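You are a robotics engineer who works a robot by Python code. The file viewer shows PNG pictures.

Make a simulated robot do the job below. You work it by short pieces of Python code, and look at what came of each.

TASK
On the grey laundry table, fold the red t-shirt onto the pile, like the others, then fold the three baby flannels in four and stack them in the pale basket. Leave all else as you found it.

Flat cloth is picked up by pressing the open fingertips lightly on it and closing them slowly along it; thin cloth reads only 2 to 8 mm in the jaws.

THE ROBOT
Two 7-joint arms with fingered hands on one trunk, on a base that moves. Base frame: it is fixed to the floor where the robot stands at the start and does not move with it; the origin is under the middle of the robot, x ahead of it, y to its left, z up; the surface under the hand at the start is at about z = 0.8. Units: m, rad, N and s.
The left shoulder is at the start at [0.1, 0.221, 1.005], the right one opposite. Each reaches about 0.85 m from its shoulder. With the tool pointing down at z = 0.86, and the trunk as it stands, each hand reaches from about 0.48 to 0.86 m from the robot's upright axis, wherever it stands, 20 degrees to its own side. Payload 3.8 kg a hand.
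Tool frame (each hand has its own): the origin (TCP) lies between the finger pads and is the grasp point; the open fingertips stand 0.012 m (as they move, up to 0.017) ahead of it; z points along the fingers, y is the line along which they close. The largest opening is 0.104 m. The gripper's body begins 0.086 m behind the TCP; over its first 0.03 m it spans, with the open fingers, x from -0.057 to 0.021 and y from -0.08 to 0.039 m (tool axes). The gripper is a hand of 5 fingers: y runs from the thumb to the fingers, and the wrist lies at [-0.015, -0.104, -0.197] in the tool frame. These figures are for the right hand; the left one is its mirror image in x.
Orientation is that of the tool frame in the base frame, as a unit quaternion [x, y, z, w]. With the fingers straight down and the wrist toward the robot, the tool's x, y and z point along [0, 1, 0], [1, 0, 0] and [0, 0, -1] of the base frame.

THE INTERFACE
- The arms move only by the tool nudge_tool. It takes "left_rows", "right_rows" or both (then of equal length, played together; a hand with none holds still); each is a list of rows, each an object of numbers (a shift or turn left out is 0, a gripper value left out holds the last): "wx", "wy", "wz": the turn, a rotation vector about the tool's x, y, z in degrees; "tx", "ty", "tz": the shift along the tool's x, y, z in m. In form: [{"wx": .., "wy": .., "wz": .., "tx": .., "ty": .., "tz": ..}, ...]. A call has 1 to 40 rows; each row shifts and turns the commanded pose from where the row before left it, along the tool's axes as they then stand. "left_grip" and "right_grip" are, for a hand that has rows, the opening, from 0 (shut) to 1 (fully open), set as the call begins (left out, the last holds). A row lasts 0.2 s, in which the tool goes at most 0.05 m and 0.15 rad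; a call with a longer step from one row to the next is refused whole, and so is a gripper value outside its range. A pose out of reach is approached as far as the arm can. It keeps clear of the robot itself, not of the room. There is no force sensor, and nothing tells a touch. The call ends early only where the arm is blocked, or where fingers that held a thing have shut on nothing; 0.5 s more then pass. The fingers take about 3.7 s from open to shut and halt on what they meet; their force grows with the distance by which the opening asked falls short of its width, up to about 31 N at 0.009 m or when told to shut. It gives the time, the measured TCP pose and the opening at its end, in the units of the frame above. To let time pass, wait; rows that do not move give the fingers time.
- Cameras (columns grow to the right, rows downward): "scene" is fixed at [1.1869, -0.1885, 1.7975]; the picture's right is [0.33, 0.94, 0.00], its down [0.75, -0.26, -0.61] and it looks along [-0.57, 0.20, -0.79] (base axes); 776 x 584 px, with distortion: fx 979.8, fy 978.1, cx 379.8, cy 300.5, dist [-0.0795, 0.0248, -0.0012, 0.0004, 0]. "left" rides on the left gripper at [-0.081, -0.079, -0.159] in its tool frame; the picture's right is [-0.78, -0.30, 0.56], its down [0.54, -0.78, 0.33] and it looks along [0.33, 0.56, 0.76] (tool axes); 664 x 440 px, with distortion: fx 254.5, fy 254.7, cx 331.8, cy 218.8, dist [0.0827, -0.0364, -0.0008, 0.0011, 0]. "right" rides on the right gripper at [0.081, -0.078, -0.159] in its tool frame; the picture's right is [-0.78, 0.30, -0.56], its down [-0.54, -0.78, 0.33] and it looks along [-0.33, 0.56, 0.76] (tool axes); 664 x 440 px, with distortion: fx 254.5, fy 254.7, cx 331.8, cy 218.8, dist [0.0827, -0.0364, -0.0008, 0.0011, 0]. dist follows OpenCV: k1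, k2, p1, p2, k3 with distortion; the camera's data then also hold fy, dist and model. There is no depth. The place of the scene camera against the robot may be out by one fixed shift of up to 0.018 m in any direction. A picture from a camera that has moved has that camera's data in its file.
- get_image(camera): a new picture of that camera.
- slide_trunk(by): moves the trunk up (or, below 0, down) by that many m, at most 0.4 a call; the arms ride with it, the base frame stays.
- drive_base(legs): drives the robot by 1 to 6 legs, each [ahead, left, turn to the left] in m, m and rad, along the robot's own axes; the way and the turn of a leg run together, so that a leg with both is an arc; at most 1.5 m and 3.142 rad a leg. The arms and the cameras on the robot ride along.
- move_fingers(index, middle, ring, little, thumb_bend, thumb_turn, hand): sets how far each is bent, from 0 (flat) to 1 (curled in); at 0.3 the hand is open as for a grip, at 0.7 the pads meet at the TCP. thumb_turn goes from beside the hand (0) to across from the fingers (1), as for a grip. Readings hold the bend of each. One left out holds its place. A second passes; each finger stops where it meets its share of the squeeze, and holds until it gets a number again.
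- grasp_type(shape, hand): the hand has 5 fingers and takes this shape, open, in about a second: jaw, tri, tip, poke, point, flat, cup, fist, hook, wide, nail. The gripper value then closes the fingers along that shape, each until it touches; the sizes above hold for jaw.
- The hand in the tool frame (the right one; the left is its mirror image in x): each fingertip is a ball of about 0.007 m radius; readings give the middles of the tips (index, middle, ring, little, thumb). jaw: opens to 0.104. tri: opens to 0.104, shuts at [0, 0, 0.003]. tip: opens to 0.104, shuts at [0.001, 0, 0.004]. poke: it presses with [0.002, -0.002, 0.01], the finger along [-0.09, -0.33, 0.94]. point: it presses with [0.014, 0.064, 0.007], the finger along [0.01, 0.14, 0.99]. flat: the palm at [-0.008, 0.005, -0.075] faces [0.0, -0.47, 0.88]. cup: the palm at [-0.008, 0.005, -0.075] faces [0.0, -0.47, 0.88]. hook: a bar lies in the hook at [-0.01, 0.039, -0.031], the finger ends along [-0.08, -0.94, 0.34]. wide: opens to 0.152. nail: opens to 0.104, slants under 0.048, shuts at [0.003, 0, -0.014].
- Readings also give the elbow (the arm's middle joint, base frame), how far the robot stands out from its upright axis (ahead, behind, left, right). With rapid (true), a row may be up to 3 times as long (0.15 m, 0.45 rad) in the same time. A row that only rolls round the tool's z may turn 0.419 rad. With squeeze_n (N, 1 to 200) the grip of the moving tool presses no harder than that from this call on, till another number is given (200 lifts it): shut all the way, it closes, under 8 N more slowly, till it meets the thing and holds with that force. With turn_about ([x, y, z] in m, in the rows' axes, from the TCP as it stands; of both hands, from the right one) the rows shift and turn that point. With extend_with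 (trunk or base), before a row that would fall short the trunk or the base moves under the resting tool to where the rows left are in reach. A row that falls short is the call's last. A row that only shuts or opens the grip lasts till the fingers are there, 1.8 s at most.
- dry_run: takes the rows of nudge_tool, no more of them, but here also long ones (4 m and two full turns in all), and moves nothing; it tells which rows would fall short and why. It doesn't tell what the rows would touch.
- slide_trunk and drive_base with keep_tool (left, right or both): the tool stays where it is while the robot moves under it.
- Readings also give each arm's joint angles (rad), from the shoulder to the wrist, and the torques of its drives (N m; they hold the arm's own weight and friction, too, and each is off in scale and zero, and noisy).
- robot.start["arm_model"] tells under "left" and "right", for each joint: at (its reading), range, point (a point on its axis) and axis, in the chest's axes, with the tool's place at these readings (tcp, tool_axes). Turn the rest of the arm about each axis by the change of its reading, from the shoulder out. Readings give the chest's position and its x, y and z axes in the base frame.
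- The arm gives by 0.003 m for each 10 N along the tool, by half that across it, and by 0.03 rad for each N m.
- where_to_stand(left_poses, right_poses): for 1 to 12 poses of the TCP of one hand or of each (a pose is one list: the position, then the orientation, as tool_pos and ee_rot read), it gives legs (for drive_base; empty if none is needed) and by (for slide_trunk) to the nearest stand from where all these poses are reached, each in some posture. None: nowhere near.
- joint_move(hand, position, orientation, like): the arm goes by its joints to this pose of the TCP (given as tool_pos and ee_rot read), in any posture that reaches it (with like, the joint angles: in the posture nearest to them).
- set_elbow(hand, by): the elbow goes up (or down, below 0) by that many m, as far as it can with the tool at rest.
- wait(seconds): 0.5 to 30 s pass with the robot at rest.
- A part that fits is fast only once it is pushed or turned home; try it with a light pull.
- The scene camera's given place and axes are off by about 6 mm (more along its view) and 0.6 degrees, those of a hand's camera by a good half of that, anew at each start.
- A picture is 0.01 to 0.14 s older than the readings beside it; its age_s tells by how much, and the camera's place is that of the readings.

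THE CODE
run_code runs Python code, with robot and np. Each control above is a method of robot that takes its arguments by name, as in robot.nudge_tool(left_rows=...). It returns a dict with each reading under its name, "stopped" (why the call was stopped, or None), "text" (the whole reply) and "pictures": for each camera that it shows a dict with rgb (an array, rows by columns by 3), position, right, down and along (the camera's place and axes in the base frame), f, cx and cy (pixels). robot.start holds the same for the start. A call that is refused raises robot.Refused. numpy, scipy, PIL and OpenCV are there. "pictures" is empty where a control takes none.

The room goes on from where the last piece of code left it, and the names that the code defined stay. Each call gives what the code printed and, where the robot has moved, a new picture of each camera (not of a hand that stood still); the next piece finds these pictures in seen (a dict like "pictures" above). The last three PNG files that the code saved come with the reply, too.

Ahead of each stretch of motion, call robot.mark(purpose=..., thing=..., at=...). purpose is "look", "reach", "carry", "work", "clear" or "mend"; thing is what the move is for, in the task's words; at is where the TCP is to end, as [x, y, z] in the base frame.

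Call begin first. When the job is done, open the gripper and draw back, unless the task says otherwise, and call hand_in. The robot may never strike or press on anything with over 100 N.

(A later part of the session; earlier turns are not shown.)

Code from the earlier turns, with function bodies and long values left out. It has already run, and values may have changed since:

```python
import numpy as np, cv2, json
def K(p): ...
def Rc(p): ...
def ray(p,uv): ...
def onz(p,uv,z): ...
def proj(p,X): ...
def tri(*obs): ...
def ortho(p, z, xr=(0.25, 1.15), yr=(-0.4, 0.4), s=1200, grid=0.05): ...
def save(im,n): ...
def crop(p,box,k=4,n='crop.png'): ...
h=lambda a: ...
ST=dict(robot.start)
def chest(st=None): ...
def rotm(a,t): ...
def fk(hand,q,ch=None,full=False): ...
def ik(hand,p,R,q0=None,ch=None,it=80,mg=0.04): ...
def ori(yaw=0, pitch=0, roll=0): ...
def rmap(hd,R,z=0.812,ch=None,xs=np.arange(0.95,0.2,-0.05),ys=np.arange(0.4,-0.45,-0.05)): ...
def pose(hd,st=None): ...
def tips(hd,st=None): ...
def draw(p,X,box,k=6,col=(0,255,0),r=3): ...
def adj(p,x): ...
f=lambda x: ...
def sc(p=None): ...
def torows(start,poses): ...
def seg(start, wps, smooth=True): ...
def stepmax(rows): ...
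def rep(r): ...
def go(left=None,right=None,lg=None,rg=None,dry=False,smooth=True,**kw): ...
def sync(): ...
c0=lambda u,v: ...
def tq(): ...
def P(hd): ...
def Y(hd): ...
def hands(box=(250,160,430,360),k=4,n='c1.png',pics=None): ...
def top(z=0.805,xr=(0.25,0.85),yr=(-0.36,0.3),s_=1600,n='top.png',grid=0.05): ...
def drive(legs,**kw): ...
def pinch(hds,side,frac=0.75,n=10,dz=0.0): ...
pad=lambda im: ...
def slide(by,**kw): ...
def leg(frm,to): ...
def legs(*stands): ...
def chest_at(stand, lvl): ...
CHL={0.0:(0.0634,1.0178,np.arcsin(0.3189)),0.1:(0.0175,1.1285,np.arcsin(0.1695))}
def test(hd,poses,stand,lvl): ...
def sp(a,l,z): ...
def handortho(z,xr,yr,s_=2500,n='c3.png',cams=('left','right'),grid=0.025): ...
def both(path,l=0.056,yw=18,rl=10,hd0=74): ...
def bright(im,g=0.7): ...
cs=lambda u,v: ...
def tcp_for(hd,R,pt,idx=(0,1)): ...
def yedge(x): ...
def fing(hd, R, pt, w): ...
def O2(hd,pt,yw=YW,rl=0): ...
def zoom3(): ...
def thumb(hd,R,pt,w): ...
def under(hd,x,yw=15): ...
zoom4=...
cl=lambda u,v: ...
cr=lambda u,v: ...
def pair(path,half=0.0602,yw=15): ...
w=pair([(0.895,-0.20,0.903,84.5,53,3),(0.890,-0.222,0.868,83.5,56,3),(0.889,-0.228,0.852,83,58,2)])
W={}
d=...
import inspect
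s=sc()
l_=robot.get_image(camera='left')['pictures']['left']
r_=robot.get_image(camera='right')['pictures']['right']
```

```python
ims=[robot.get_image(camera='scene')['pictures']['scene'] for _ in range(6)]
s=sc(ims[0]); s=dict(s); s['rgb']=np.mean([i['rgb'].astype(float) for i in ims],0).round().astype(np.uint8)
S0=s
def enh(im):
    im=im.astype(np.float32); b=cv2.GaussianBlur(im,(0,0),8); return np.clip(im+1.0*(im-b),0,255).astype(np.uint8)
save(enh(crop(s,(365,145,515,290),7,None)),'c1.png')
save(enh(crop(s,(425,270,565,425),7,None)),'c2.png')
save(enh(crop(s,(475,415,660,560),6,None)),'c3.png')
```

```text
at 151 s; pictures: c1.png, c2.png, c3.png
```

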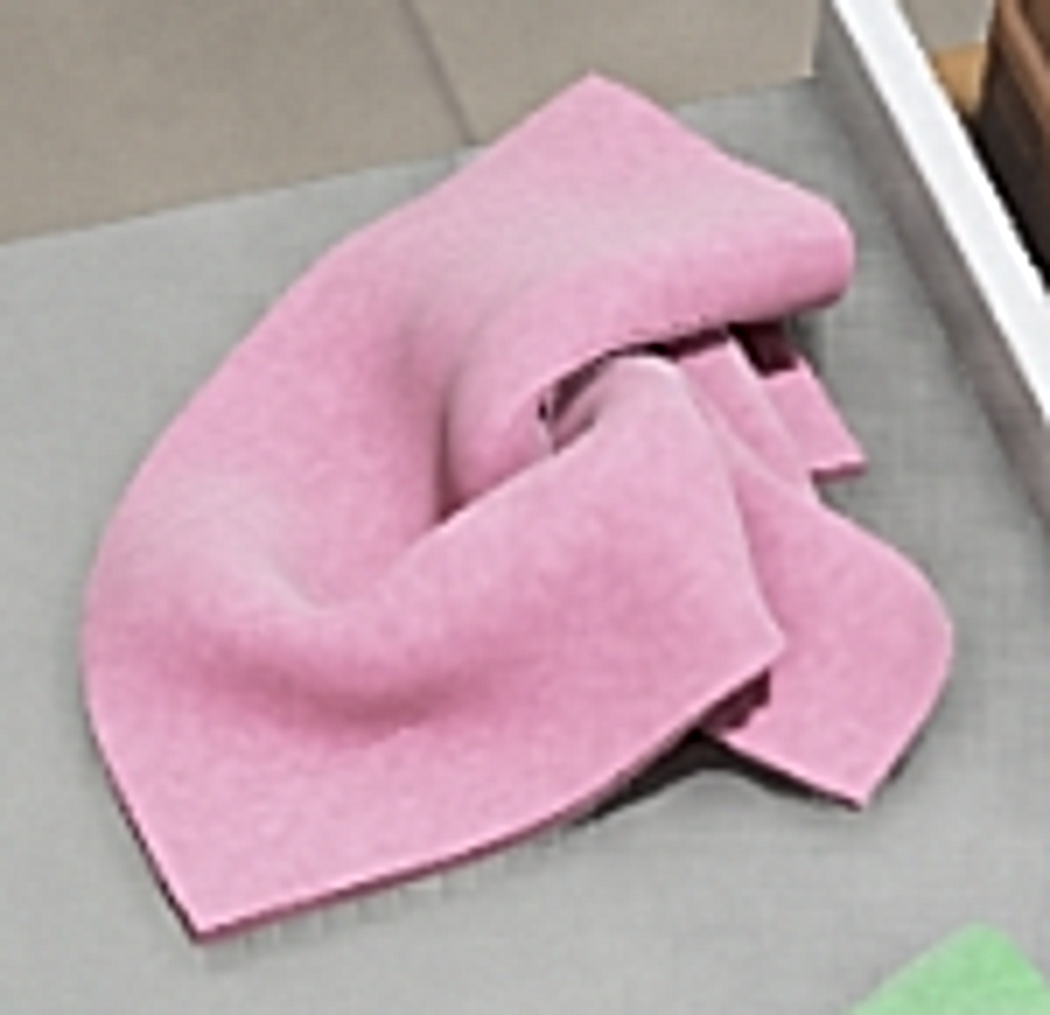

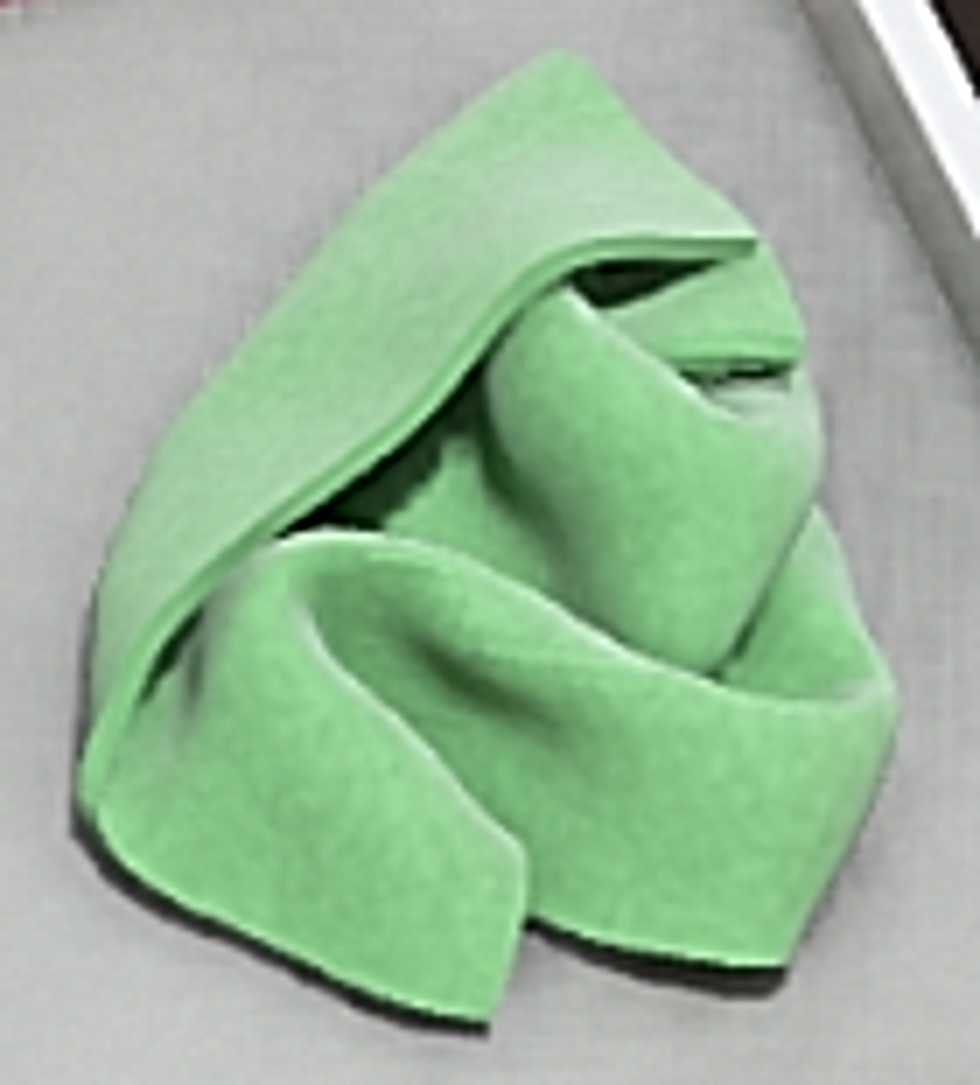

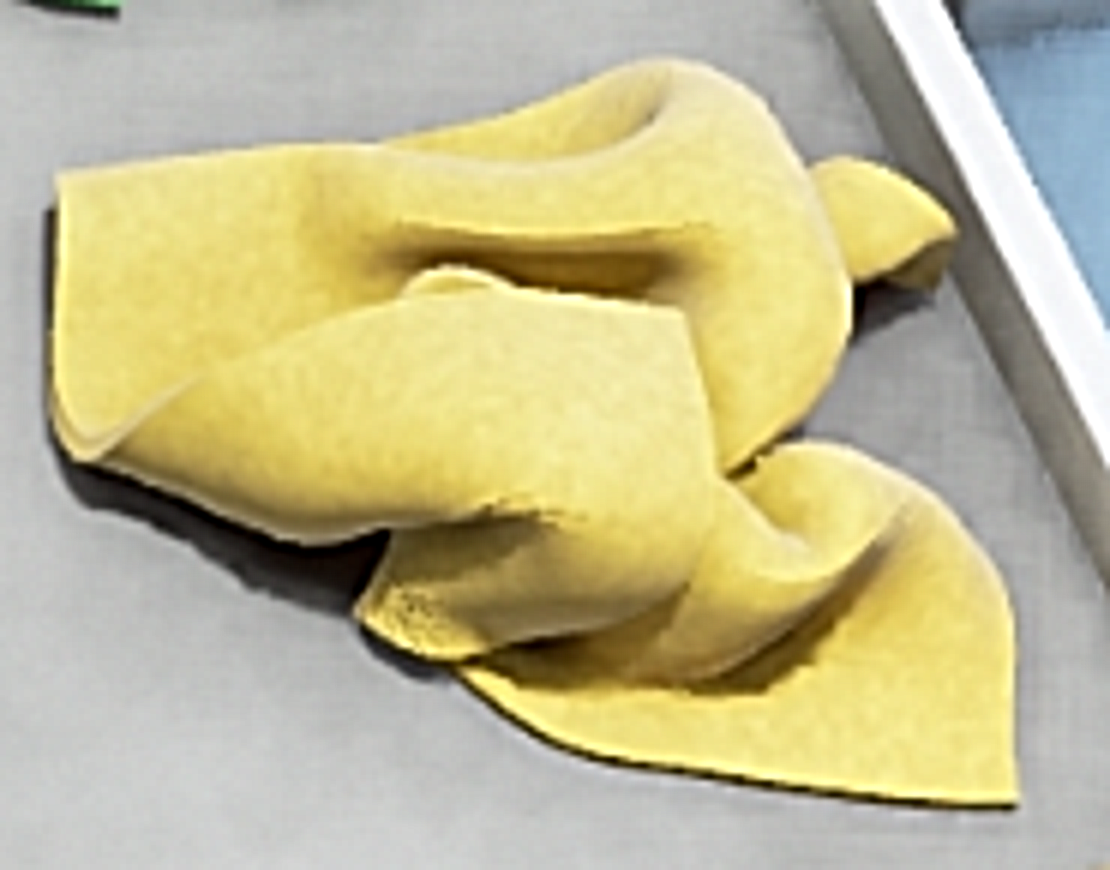

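```python
for stand in [(0.72,-0.59,1.526),(0.68,-0.59,1.526)]:
  for lvl in (0.0,-0.04):
    print(stand,lvl)
    print(' L',test('left',[((0.725,0.115,0.815),ori(55,0)),((0.53,0.0,1.1),ori(80,0)),((0.53,-0.07,0.82),ori(80,0)),((0.57,0.21,0.85),ori(30,0))],stand,lvl))
    print(' R',test('right',[((0.80,0.18,0.85),ori(135,0)),((0.75,0.0,1.1),ori(95,0)),((0.75,-0.07,0.82),ori(95,0)),((0.64,-0.0,0.815),ori(177,0)),((1.02,0.18,0.83),ori(90,0)),((1.02,0.06,0.83),ori(90,0)),((0.67,0.125,0.815),ori(160,0))],stand,lvl))
Lw=[((0.815,-0.287,0.915),ori(76,52),3),((0.77,-0.22,0.98),ori(72,28),4),((0.73,-0.14,1.01),ori(68,5),4)]
Rw=[((0.952,-0.297,0.915),ori(100,55),3),((0.965,-0.22,0.98),ori(102,30),4),((0.97,-0.13,1.01),ori(108,5),4)]
r=go(left=Lw,right=Rw,dry=True)
print(tips('left').round(3),tips('right').round(3))
```

```text
(0.72, -0.59, 1.526) 0.0
 L ['ok(q4 1.25 q6 -1.32)', 'ok(q4 1.58 q6 -1.97)', 'ok(q4 2.30 q6 -1.43)', '26mm(q4 0.32 q6 -1.34)']
 R ['ok(q4 0.39 q6 -1.26)', 'ok(q4 1.35 q6 -1.97)', 'ok(q4 2.07 q6 -1.76)', 'ok(q4 1.19 q6 -1.35)', 'ok(q4 0.92 q6 -1.18)', 'ok(q4 1.66 q6 -1.30)', '3mm(q4 0.19 q6 -1.22)']
(0.72, -0.59, 1.526) -0.04
 L ['ok(q4 1.36 q6 -1.48)', 'ok(q4 1.50 q6 -1.97)', 'ok(q4 2.36 q6 -1.43)', '10mm(q4 0.17 q6 -1.40)']
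 R ['ok(q4 0.70 q6 -1.44)', 'ok(q4 1.27 q6 -1.96)', 'ok(q4 2.13 q6 -1.81)', 'ok(q4 1.31 q6 -1.38)', 'ok(q4 1.07 q6 -1.27)', 'ok(q4 1.74 q6 -1.38)', 'ok(q4 0.64 q6 -1.29)']
(0.68, -0.59, 1.526) 0.0
 L ['ok(q4 1.16 q6 -1.32)', 'ok(q4 1.58 q6 -1.96)', 'ok(q4 2.29 q6 -1.52)', '25mm(q4 0.32 q6 -1.28)']
 R ['ok(q4 0.46 q6 -1.30)', 'ok(q4 1.42 q6 -1.97)', 'ok(q4 2.14 q6 -1.72)', 'ok(q4 1.28 q6 -1.38)', 'ok(q4 0.85 q6 -1.17)', 'ok(q4 1.61 q6 -1.27)', 'ok(q4 0.48 q6 -1.27)']
(0.68, -0.59, 1.526) -0.04
 L ['ok(q4 1.29 q6 -1.49)', 'ok(q4 1.50 q6 -1.97)', 'ok(q4 2.35 q6 -1.54)', '9mm(q4 0.19 q6 -1.37)']
 R ['ok(q4 0.73 q6 -1.46)', 'ok(q4 1.34 q6 -1.96)', 'ok(q4 2.19 q6 -1.76)', 'ok(q4 1.39 q6 -1.40)', 'ok(q4 1.01 q6 -1.25)', 'ok(q4 1.69 q6 -1.33)', 'ok(q4 0.77 q6 -1.32)']
{'left_rows': array([0.031, 0.106]), 'right_rows': array([0.031, 0.112])}
every row is in reach
left fingertips at the last pose, as now bent (base frame): [[0.744, -0.122, 1.008], [0.728, -0.116, 1.008], [0.714, -0.109, 1.012], [0.699, -0.103, 1.024], [0.723, -0.16, 1.006]]
right fingertips at the last pose, as now bent (base frame): [[0.959, -0.111, 1.008], [0.975, -0.106, 1.008], [0.991, -0.1, 1.012], [1.005, -0.095, 1.024], [0.978, -0.15, 1.005]]
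[[ 0.831 -0.272  0.89 ]
 [ 0.815 -0.265  0.889]
 [ 0.799 -0.263  0.892]
 [ 0.78  -0.265  0.899]
 [ 0.817 -0.292  0.852]] [[ 0.941 -0.284  0.888]
 [ 0.959 -0.281  0.888]
 [ 0.976 -0.283  0.891]
 [ 0.991 -0.289  0.899]
 [ 0.95  -0.306  0.852]]
at 151 s; pictures: scene
```

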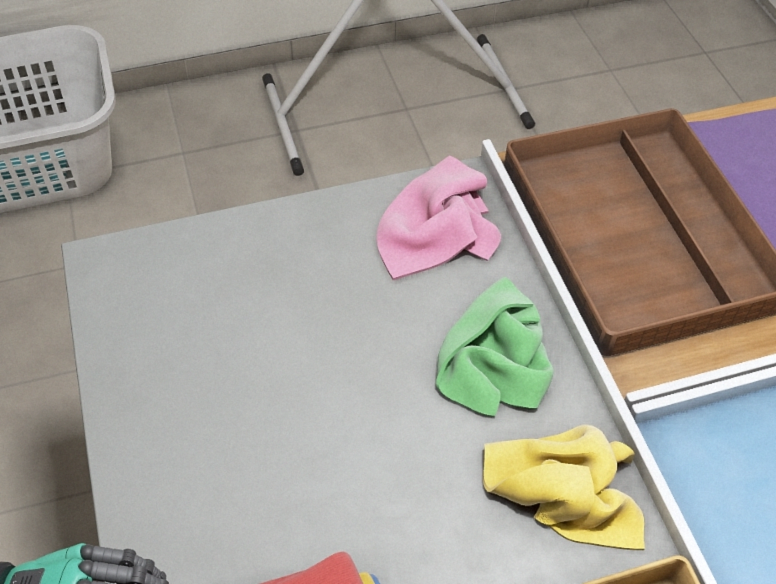

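```python
robot.mark(purpose='clear',thing='red t-shirt',at=[0.97,-0.13,1.01])
r=go(left=Lw,right=Rw)
lA=robot.get_image(camera='left')['pictures']['left']; rA=robot.get_image(camera='right')['pictures']['right']
save(np.hstack([ortho(lA,0.86,(0.72,1.2),(-0.36,0.3),1100),ortho(rA,0.86,(0.72,1.2),(-0.36,0.3),1100)]),'c1.png')
```

```text
t 153.9 stopped None base [0.8189, -0.7117, 1.539]
  left [ 0.7301 -0.1395  1.0096] dev mm [ 0.1  0.5 -0.4] deg [-0.5  0.1  0.1] w 0.0293 [0.59, 0.59, 0.59, 0.59, 0.58, 1.0]
  right [ 0.9705 -0.1299  1.0095] dev mm [ 0.5  0.1 -0.5] deg [ 0.  -0.1 -0. ] w 0.0295 [0.59, 0.59, 0.59, 0.59, 0.59, 1.0]
at 154 s; pictures: scene, right, left, c1.png
```

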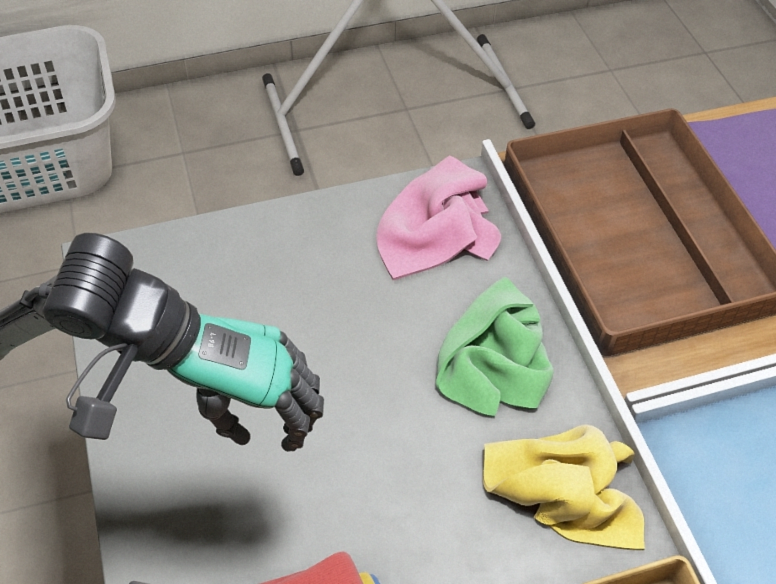

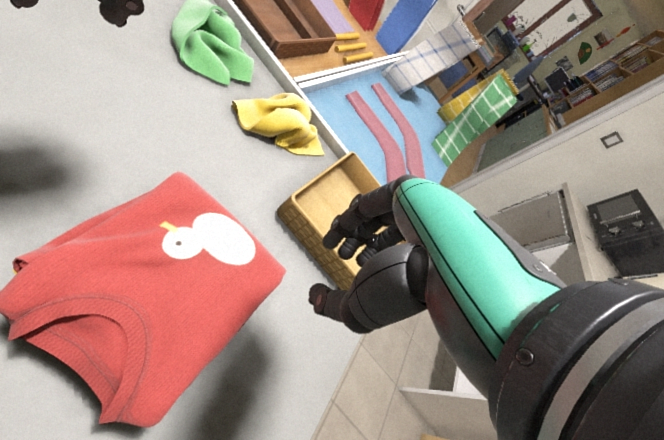

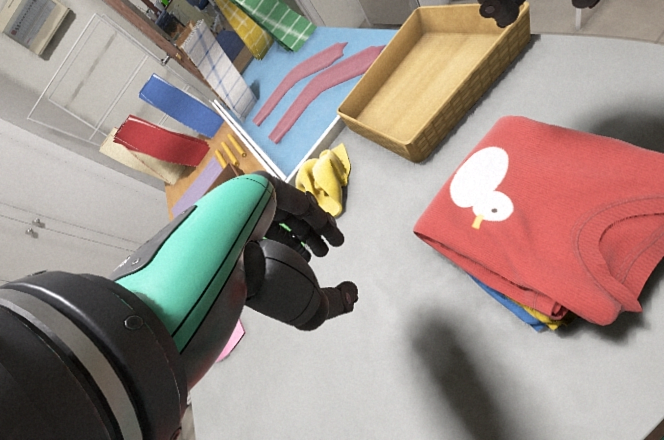

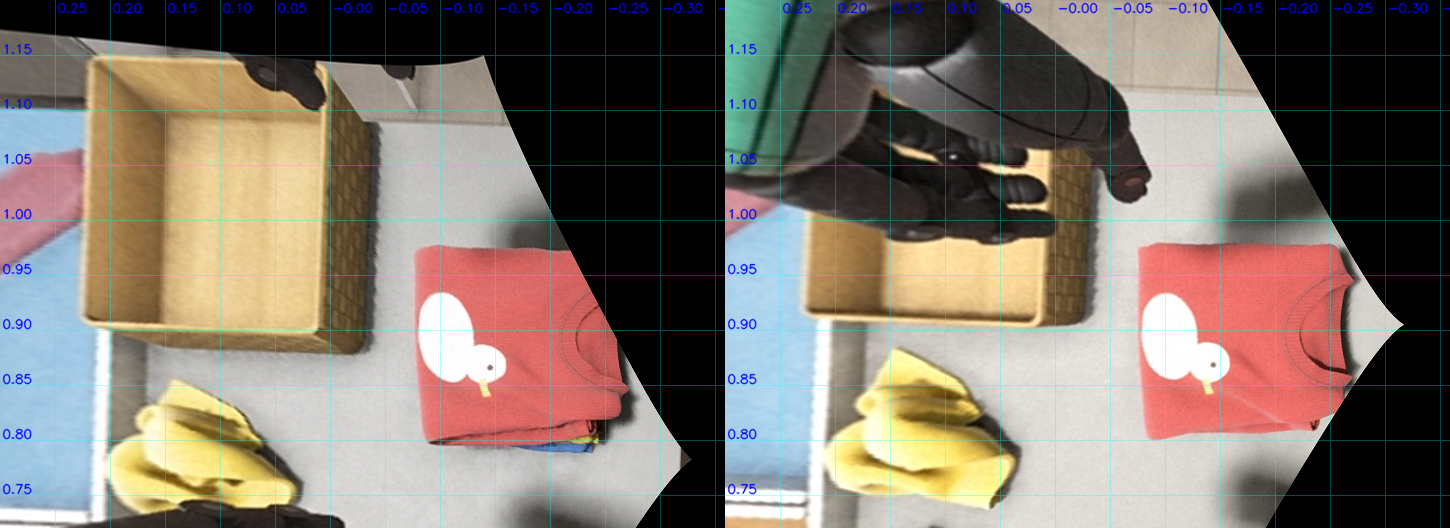

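```python
save(np.hstack([crop(lA,(325,0,545,180),4,None),crop(rA,(265,120,405,300),4,None)]),'c1.png')
save(np.hstack([crop(lA,(285,130,365,225),10,None),crop(rA,(222,78,332,173),10,None)]),'c2.png')
for z in (0.86,0.865,0.87):
    print(z,onz(lA,[(338,111),(413,159),(418,6)],z).round(3).tolist(),onz(rA,[(351,152),(290,198)],z).round(3).tolist(),onz(S0,[(687,556)],z).round(3).tolist())
```

```text
0.86 [[0.908, 0.217, 0.86], [0.882, -0.014, 0.86], [1.151, 0.216, 0.86]] [[0.913, 0.22, 0.86], [0.906, 0.013, 0.86]] [[0.924, 0.234, 0.86]]
0.865 [[0.906, 0.21, 0.865], [0.88, -0.018, 0.865], [1.145, 0.209, 0.865]] [[0.913, 0.213, 0.865], [0.906, 0.009, 0.865]] [[0.925, 0.232, 0.865]]
0.87 [[0.904, 0.202, 0.87], [0.878, -0.022, 0.87], [1.138, 0.201, 0.87]] [[0.914, 0.205, 0.87], [0.907, 0.004, 0.87]] [[0.927, 0.23, 0.87]]
at 154 s; pictures: c1.png, c2.png
```

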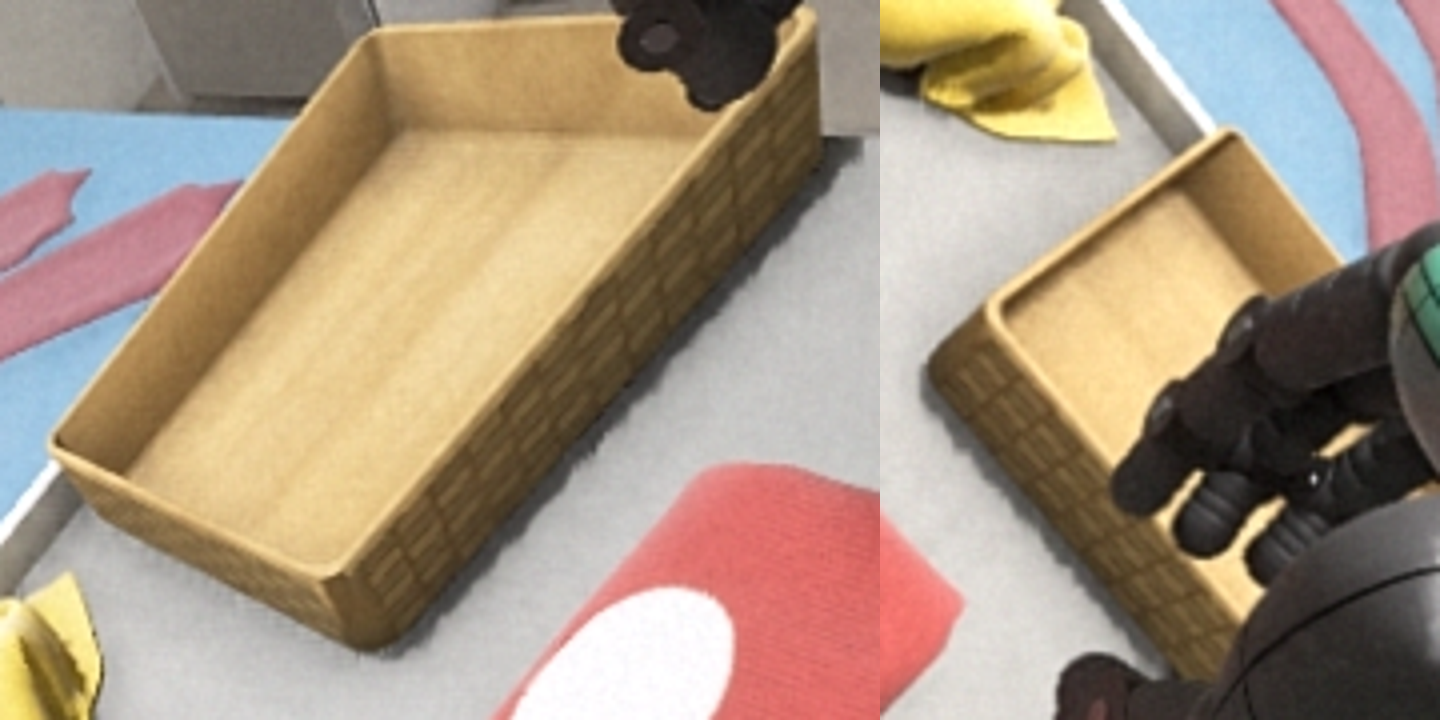

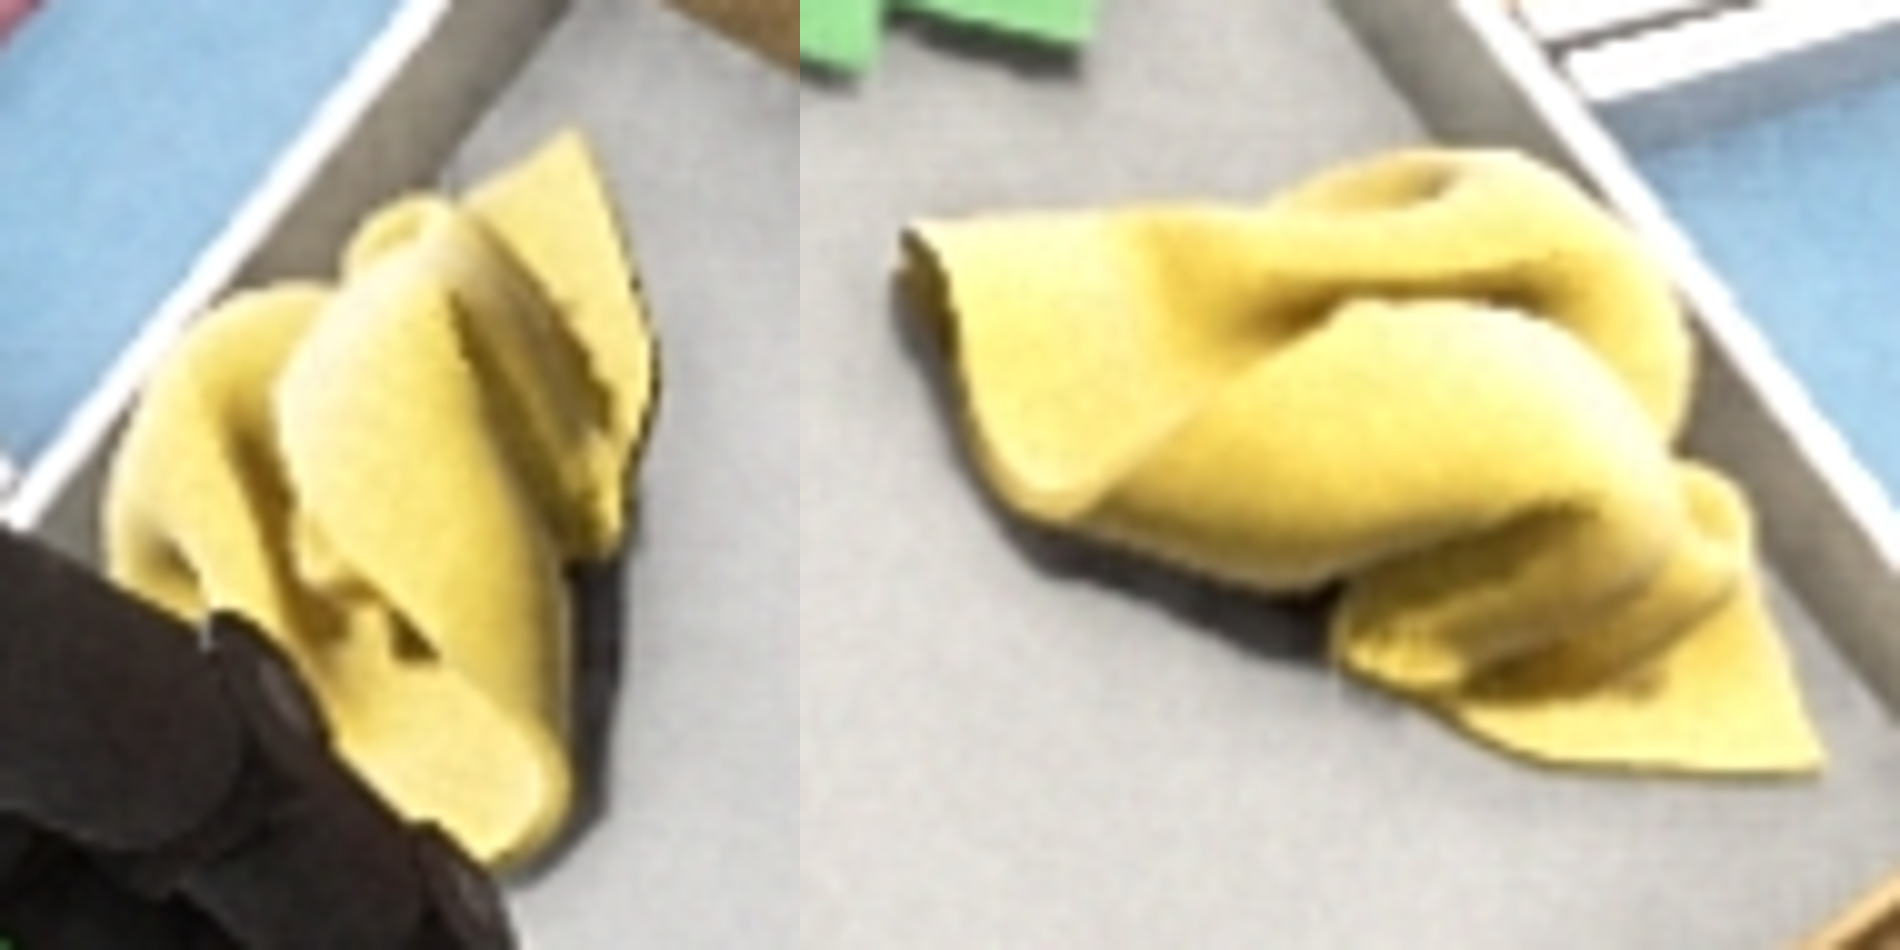

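```python
def cu(box,k,uv): return (box[0]+uv[0]/k-0.5,box[1]+uv[1]/k-0.5)
bl=(325,0); br=(265,120)
print('rim far-left',tri((lA,cu(bl,4,(52,440))),(rA,cu(br,4,(1228-880,132))),(S0,(687,556))))
print('rim near-left',tri((lA,cu(bl,4,(335,575))),(rA,cu(br,4,(992-880,305)))))
for n,uv in dict(farR=(372,32),nearR=(808,15),nearL=(335,575),farL=(52,440)).items(): print(n,onz(lA,[cu(bl,4,uv)],0.855).round(3))
for n,uv in dict(farR=(400,132),farL=(125,475)).items(): print('floor',n,onz(lA,[cu(bl,4,uv)],0.808).round(3))
for n,uv in dict(nearL=(365,648),nearR=(822,165)).items(): print('foot',n,onz(lA,[cu(bl,4,uv)],0.803).round(3))
sb=(475,415)
K=tri((S0,cu(sb,6,(1015,800))),(lA,cu((285,130),10,(570,128))),(rA,cu((222,78),10,(1825-800,770)))); print('K',K)
print('I',tri((S0,cu(sb,6,(58,178))),(rA,cu((222,78),10,(905-800,232)))))
Js=cu(sb,6,(685,315))
line=np.array([onz(S0,[Js],z)[0] for z in np.arange(0.81,0.891,0.01)]); print(line.round(3))
save(np.hstack([draw(lA,line,(285,130,365,225),10),draw(rA,line,(222,78,332,173),10)]),'c2.png')
for stand in [(0.74,-0.56,1.526),(0.78,-0.56,1.526)]:
  for lvl in (0.04,0.0):
    print(stand,lvl)
    print(' L',test('left',[((0.795,0.18,0.85),ori(90,0)),((0.795,0.18,0.85),ori(110,0)),((0.55,0.0,1.08),ori(80,10)),((0.53,-0.07,0.94),ori(80,0)),((0.53,0.05,0.82),ori(80,0))],stand,lvl))
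    print(' R',test('right',[((0.8,0.1,0.815),ori(135,0)),((0.75,0.0,1.08),ori(95,10)),((0.75,-0.07,0.94),ori(95,0)),((0.64,-0.0,0.815),ori(177,0)),((1.03,0.19,0.83),ori(90,0)),((1.03,0.06,0.83),ori(90,0))],stand,lvl))
```

```text
rim far-left (array([0.917 , 0.2414, 0.8464]), [0.0014, 0.0026, 0.0033])
rim near-left (array([0.9055, 0.024 , 0.8507]), [0.0028, 0.0028])
farR [[1.154 0.222 0.855]]
nearR [[1.145 0.012 0.855]]
nearL [[0.903 0.016 0.855]]
farL [[0.913 0.23  0.855]]
floor farR [[1.148 0.218 0.808]]
floor farL [[0.931 0.225 0.808]]
foot nearL [[0.901 0.023 0.803]]
foot nearR [[1.137 0.004 0.803]]
K (array([0.8772, 0.2256, 0.796 ]), [0.0059, 0.0042, 0.0021])
Traceback (most recent call last):
  File "code74", line 10, in <module>
    print('I',tri((S0,cu(sb,6,(58,178))),(rA,cu((222,78),10,(905-800,232)))))
              ~~~^^^^^^^^^^^^^^^^^^^^^^^^^^^^^^^^^^^^^^^^^^^^^^^^^^^^^^^^^^^
  File "code2", line 23, in tri
    d=ray(p,uv)[0]; o=np.array(p['position']); M=np.eye(3)-np.outer(d,d); A+=M; b+=M@o; L.append((M,o))
      ~~~^^^^^^
  File "code2", line 6, in ray
    n=cv2.undistortPointsIter(np.array(uv,float).reshape(-1,1,2),K(p),np.array(p['dist'],float),None,None,(3,50,1e-9)).reshape(-1,2)
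                                                                 ~^^^
TypeError: 'tuple' object is not callable
at 154 s; pictures: none, as the robot has not moved
```

```python
def K(p): return np.array([[p['f'],0,p['cx']],[0,p.get('fy',p['f']),p['cy']],[0,0,1]],float)
print(proj(S0,onz(S0,[(100,500)],0.8)), proj(lA,onz(lA,[(600,300)],0.8)))
print('I',tri((S0,cu(sb,6,(58,178))),(rA,cu((222,78),10,(905-800,232)))))
Js=cu(sb,6,(685,315))
line=np.array([onz(S0,[Js],z)[0] for z in np.arange(0.81,0.891,0.01)]); print(line.round(3))
save(np.hstack([draw(lA,line,(285,130,365,225),10),draw(rA,line,(222,78,332,173),10)]),'c2.png')
for stand in [(0.74,-0.56,1.526),(0.78,-0.56,1.526)]:
  for lvl in (0.04,0.0):
    print(stand,lvl)
    print(' L',test('left',[((0.795,0.18,0.85),ori(90,0)),((0.795,0.18,0.85),ori(110,0)),((0.55,0.0,1.08),ori(80,10)),((0.53,-0.07,0.94),ori(80,0)),((0.53,0.05,0.82),ori(80,0))],stand,lvl))
    print(' R',test('right',[((0.8,0.1,0.815),ori(135,0)),((0.75,0.0,1.08),ori(95,10)),((0.75,-0.07,0.94),ori(95,0)),((0.64,-0.0,0.815),ori(177,0)),((1.03,0.19,0.83),ori(90,0)),((1.03,0.06,0.83),ori(90,0))],stand,lvl))
```

```text
[[100.00942437 499.89364487]] [[600.0196063  299.98603274]]
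I (array([0.7152, 0.0999, 0.818 ]), [0.0023, 0.0023])
[[0.78  0.203 0.81 ]
 [0.784 0.199 0.82 ]
 [0.787 0.195 0.83 ]
 [0.791 0.191 0.84 ]
 [0.795 0.187 0.85 ]
 [0.799 0.183 0.86 ]
 [0.803 0.179 0.87 ]
 [0.807 0.175 0.88 ]
 [0.811 0.172 0.89 ]]
(0.74, -0.56, 1.526) 0.04
 L ['ok(q4 0.71 q6 -1.32)', 'ok(q4 0.39 q6 -1.33)', 'ok(q4 1.97 q6 -1.97)', 'ok(q4 2.29 q6 -1.88)', 'ok(q4 1.85 q6 -1.48)']
 R ['ok(q4 1.28 q6 -1.45)', 'ok(q4 1.73 q6 -1.97)', 'ok(q4 2.03 q6 -1.96)', 'ok(q4 1.20 q6 -1.31)', 'ok(q4 0.93 q6 -1.14)', 'ok(q4 1.71 q6 -1.27)']
(0.74, -0.56, 1.526) 0.0
 L ['ok(q4 0.89 q6 -1.48)', 'ok(q4 0.69 q6 -1.55)', 'ok(q4 1.92 q6 -1.97)', 'ok(q4 2.30 q6 -1.86)', 'ok(q4 1.94 q6 -1.51)']
 R ['ok(q4 1.40 q6 -1.59)', 'ok(q4 1.68 q6 -1.97)', 'ok(q4 2.04 q6 -1.95)', 'ok(q4 1.32 q6 -1.32)', 'ok(q4 1.09 q6 -1.21)', 'ok(q4 1.80 q6 -1.31)']
(0.78, -0.56, 1.526) 0.04
 L ['ok(q4 0.88 q6 -1.38)', 'ok(q4 0.71 q6 -1.46)', 'ok(q4 1.96 q6 -1.97)', 'ok(q4 2.27 q6 -1.92)', 'ok(q4 1.83 q6 -1.50)']
 R ['ok(q4 1.23 q6 -1.42)', 'ok(q4 1.64 q6 -1.97)', 'ok(q4 1.94 q6 -1.95)', 'ok(q4 1.08 q6 -1.26)', 'ok(q4 0.97 q6 -1.14)', 'ok(q4 1.73 q6 -1.30)']
(0.78, -0.56, 1.526) 0.0
 L ['ok(q4 1.03 q6 -1.53)', 'ok(q4 0.89 q6 -1.62)', 'ok(q4 1.91 q6 -1.97)', 'ok(q4 2.27 q6 -1.86)', 'ok(q4 1.92 q6 -1.51)']
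 R ['ok(q4 1.36 q6 -1.56)', 'ok(q4 1.60 q6 -1.97)', 'ok(q4 1.95 q6 -1.95)', 'ok(q4 1.21 q6 -1.28)', 'ok(q4 1.13 q6 -1.22)', 'ok(q4 1.83 q6 -1.35)']
at 154 s; pictures: c2.png
```

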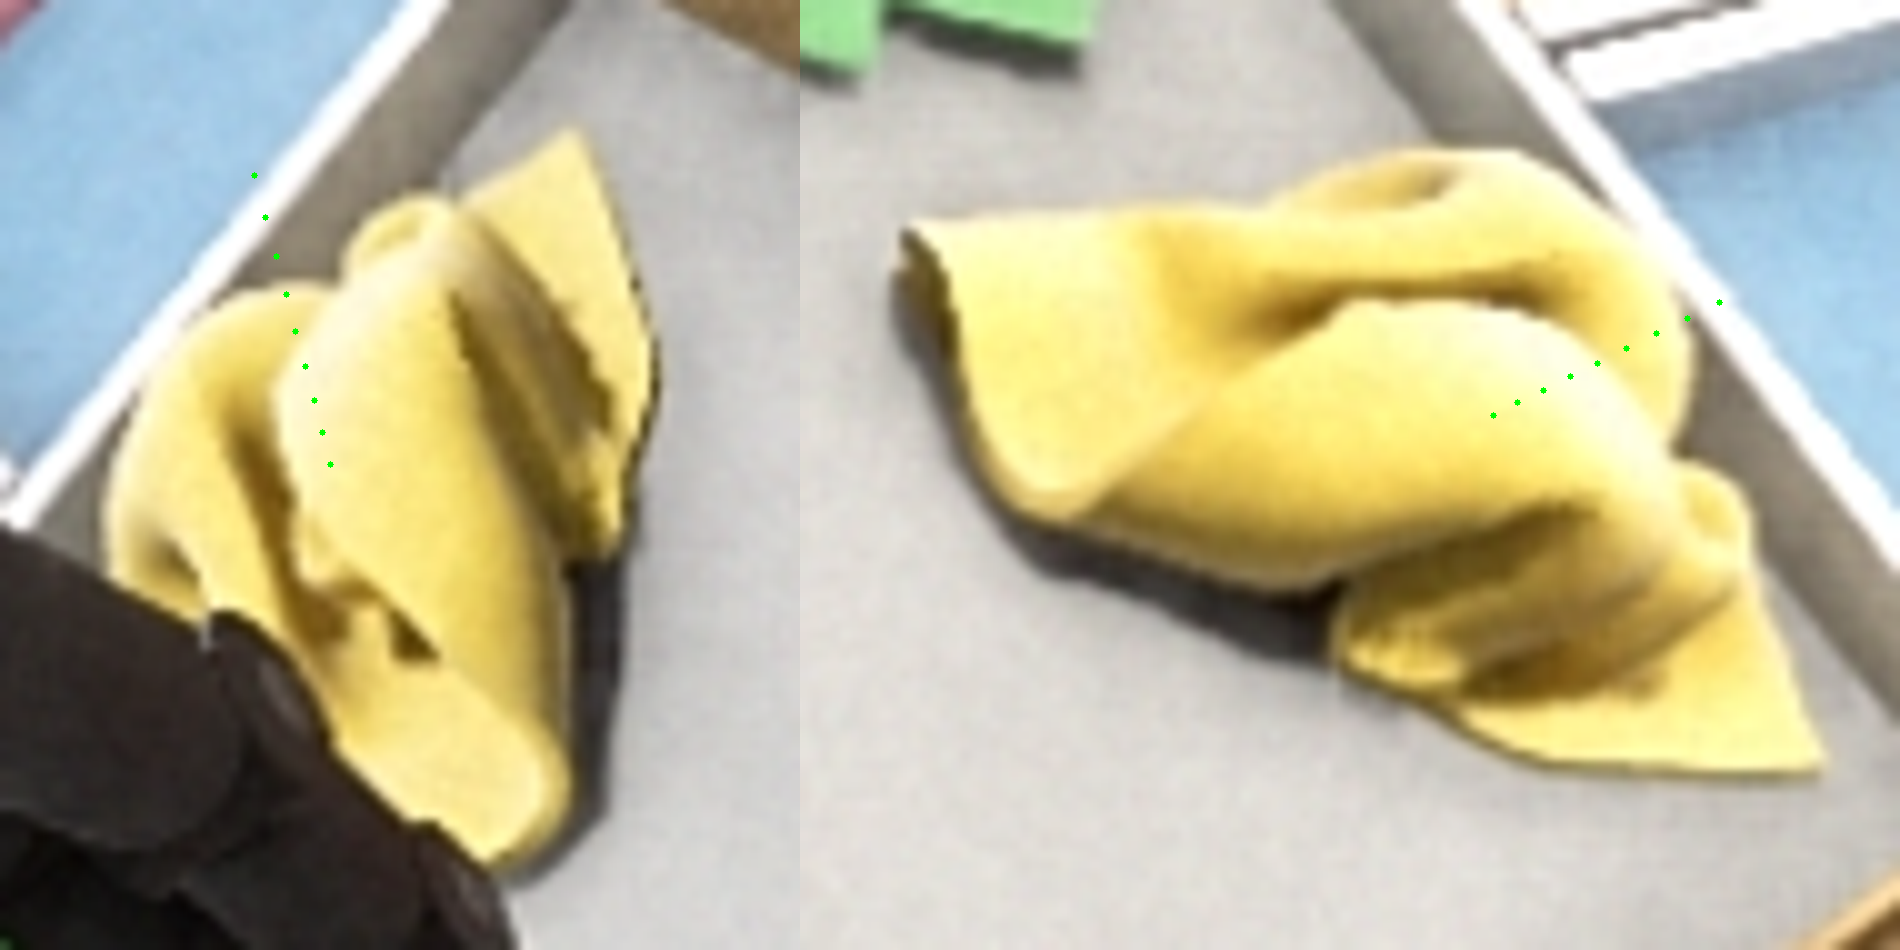

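```python
robot.mark(purpose='reach',thing='yellow flannel',at=[0.80,0.178,0.845])
r=drive(legs((0.76,-0.57,1.526)))
print(ST['left_elbow'],ST['right_elbow'])
if not r['stopped']:
    r=slide(-0.11,keep_tool='both'); print(ST['left_elbow'],ST['right_elbow'])
lB=robot.get_image(camera='left')['pictures']['left']; rB=robot.get_image(camera='right')['pictures']['right']
print(proj(lB,[(0.79,0.19,0.84)]),proj(rB,[(0.79,0.19,0.84)]))
def around(p,X,h=70,k=7,pts=None):
    u,v=proj(p,X)[0]; H,W=p['rgb'].shape[:2]
    u=int(np.clip(u,h,W-h)); v=int(np.clip(v,h,H-h)); box=(u-h,v-h,u+h,v+h); print('box',box,'k',k)
    return draw(p,pts,box,k) if pts is not None else crop(p,box,k,None)
save(np.hstack([around(lB,(0.79,0.17,0.83),pts=line),around(rB,(0.79,0.17,0.83),pts=line)]),'c2.png')
```

```text
t 156.1 stopped None base [0.7618, -0.5719, 1.526]
  left [0.6781 0.0035 1.0093] dev mm [0. 0. 0.] deg [0. 0. 0.] w 0.0293 [0.59, 0.59, 0.59, 0.59, 0.58, 1.0]
  right [0.9182 0.0106 1.0089] dev mm [0. 0. 0.] deg [0. 0. 0.] w 0.0295 [0.59, 0.59, 0.59, 0.59, 0.59, 1.0]
[0.4761, -0.3091, 0.984] [1.0502, -0.3331, 0.9768]
t 158.4 stopped None base [0.7619, -0.5722, 1.526]
  left [0.6784 0.0013 1.011 ] dev mm [0. 0. 0.] deg [0. 0. 0.] w 0.0293 [0.59, 0.59, 0.59, 0.59, 0.58, 1.0]
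  right [0.9184 0.0093 1.0105] dev mm [0. 0. 0.] deg [0. 0. 0.] w 0.0295 [0.59, 0.59, 0.59, 0.59, 0.59, 1.0]
 chest [0.7641, -0.5278, 1.0632] [[0.0407, 0.9662, -0.2544], [-0.9991, 0.0421, 0.0], [0.0107, 0.2542, 0.9671]] [-0.142, 0.314] [0.65, 0.37, 0.35, 0.36]
[0.4969, -0.2251, 0.9171] [1.0421, -0.248, 0.9121]
[[373.28859405 174.23875718]] [[269.5969589  163.18367844]]
box (313, 111, 453, 251) k 7
box (189, 101, 329, 241) k 7
at 158 s; pictures: scene, right, left, c2.png
```

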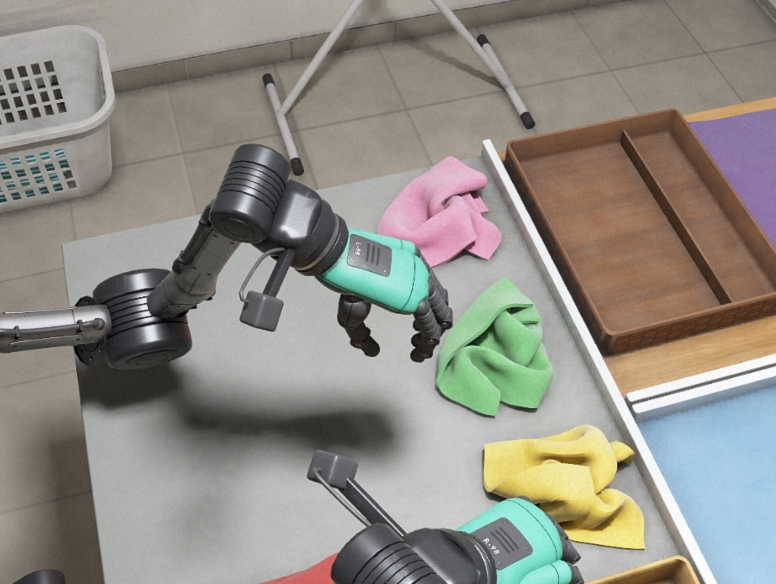

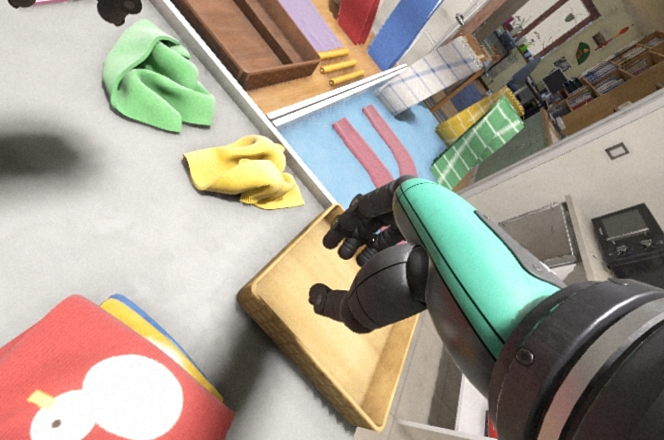

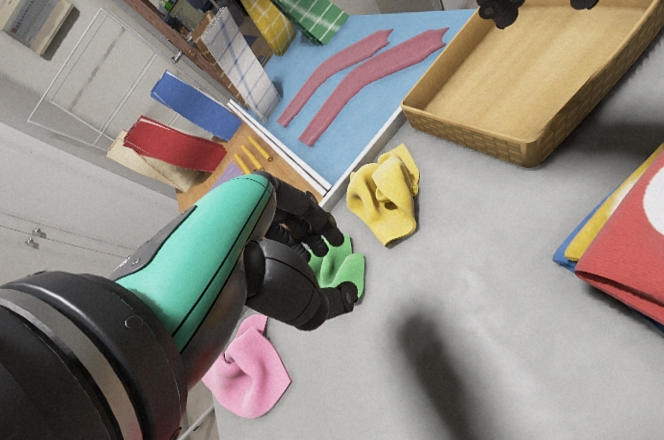

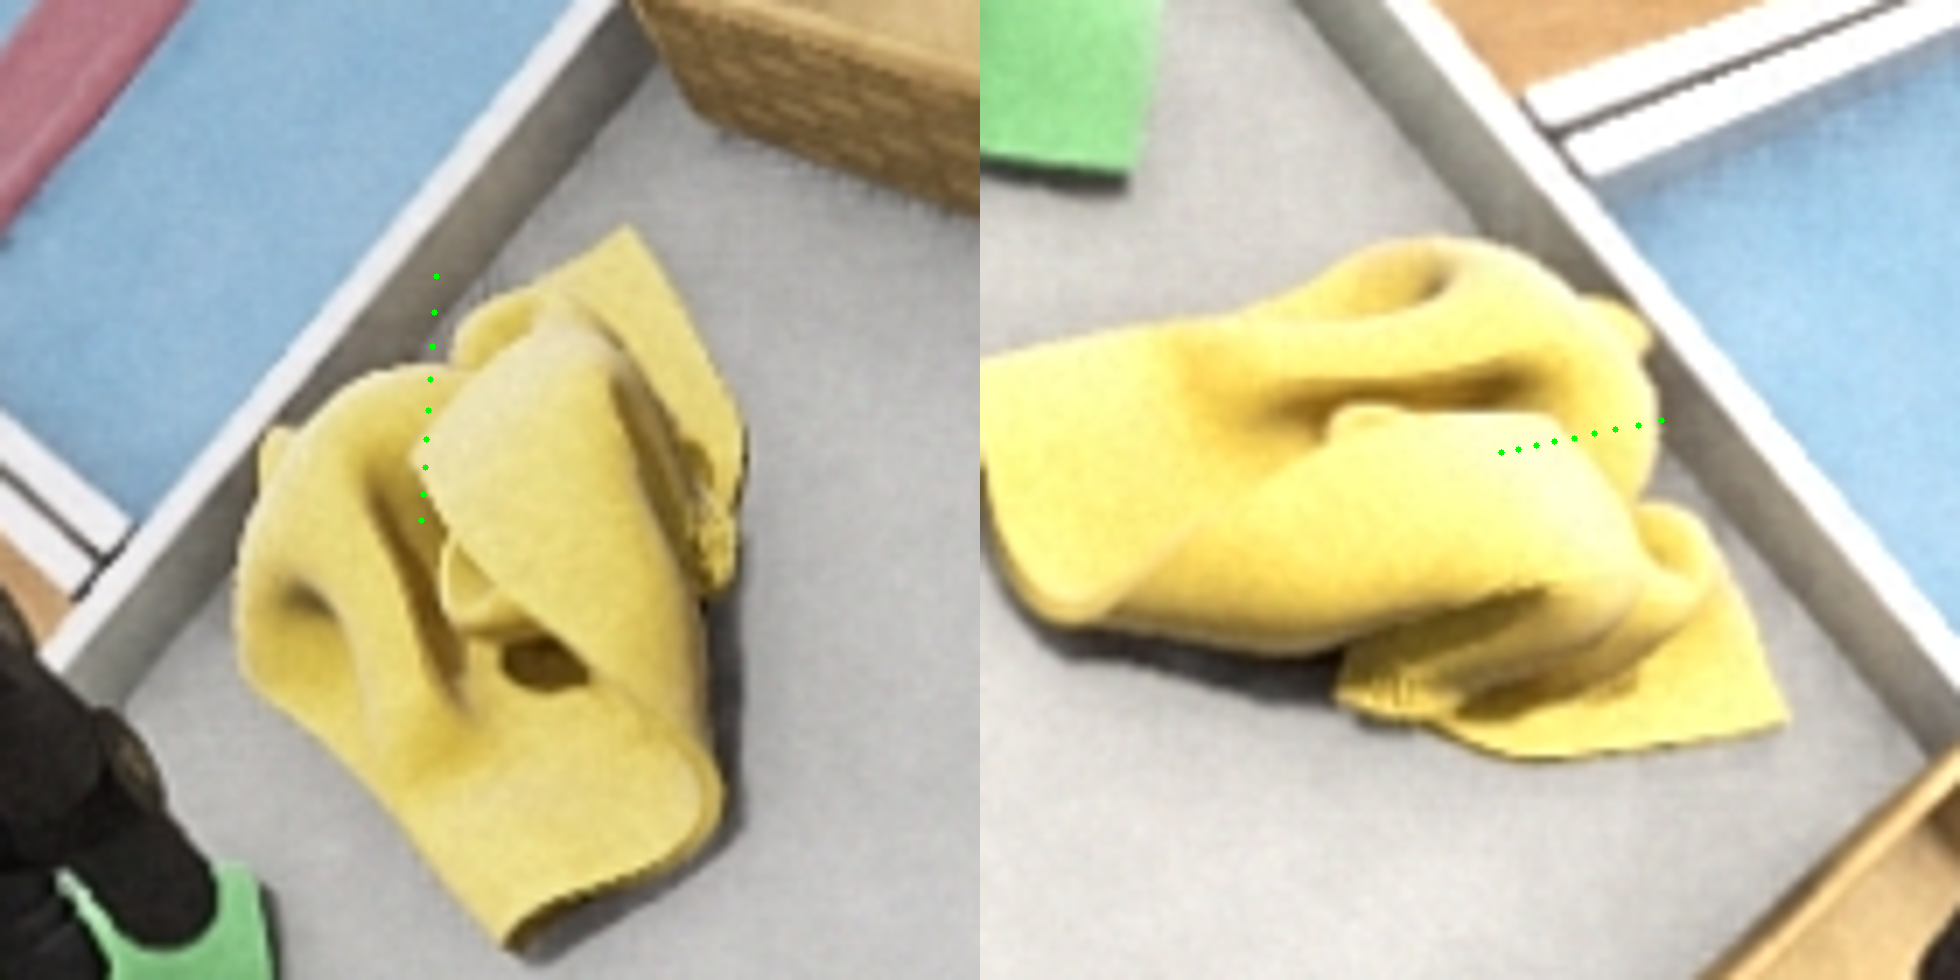

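```python
bL=(313,111); bR=(189,101)
def t3(l,r,s_): 
    o=[]
    if l: o.append((lB,cu(bL,7,l)))
    if r: o.append((rB,cu(bR,7,(r[0]-980,r[1]))))
    if s_: o.append((S0,cu(sb,6,s_)))
    return tri(*o)
print('J',t3((410,458),(1545,418),(685,315)))
print('K',t3((627,228),(1788,718),(1015,800)))
print('pleat',t3((448,605),(1332,425),(405,290)))
print('near fold',t3((715,790),(1075,620),(75,455)))
print('crease end',t3((612,372),(1540,590),(555,520)))
print('dimple',t3((310,600),(1435,280),(640,110)))
print('I',t3((510,948),None,(58,178)))
print('L',t3((270,432),(1645,325),(950,235)))
print('notch',t3((470,368),(1640,505),(720,478)))
print('valley far end',t3((372,480),(1520,385),(665,268)))
print('valley near end',t3((462,690),(1290,415),(410,262)))
xr=(0.69,0.92); yr=(0.06,0.29)
for z,n in((0.83,'c1.png'),(0.85,'c2.png')):
    save(np.hstack([ortho(p,z,xr,yr,2800,0.025) for p in (lB,S0,rB)]),n)
```

```text
J (array([0.7871, 0.1941, 0.837 ]), [0.0008, 0.0026, 0.0033])
K (array([0.8784, 0.2262, 0.7929]), [0.0009, 0.003, 0.0039])
pleat (array([0.7637, 0.15  , 0.8363]), [0.0052, 0.0011, 0.0054])
near fold (array([0.7646, 0.0872, 0.8075]), [0.0019, 0.0021, 0.0039])
crease end (array([0.8215, 0.1487, 0.8503]), [0.0011, 0.0027, 0.0028])
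dimple (array([0.7437, 0.2063, 0.8261]), [0.0041, 0.0036, 0.0011])
I (array([0.7088, 0.1059, 0.8003]), [0.0009, 0.0009])
L (array([0.7782, 0.257 , 0.8207]), [0.0021, 0.005, 0.007])
notch (array([0.816 , 0.1899, 0.8413]), [0.0057, 0.0048, 0.0094])
valley far end (array([0.7778, 0.1945, 0.8396]), [0.0026, 0.0015, 0.004])
valley near end (array([0.75  , 0.1595, 0.8098]), [0.0017, 0.0033, 0.0022])
at 158 s; pictures: c1.png, c2.png
```

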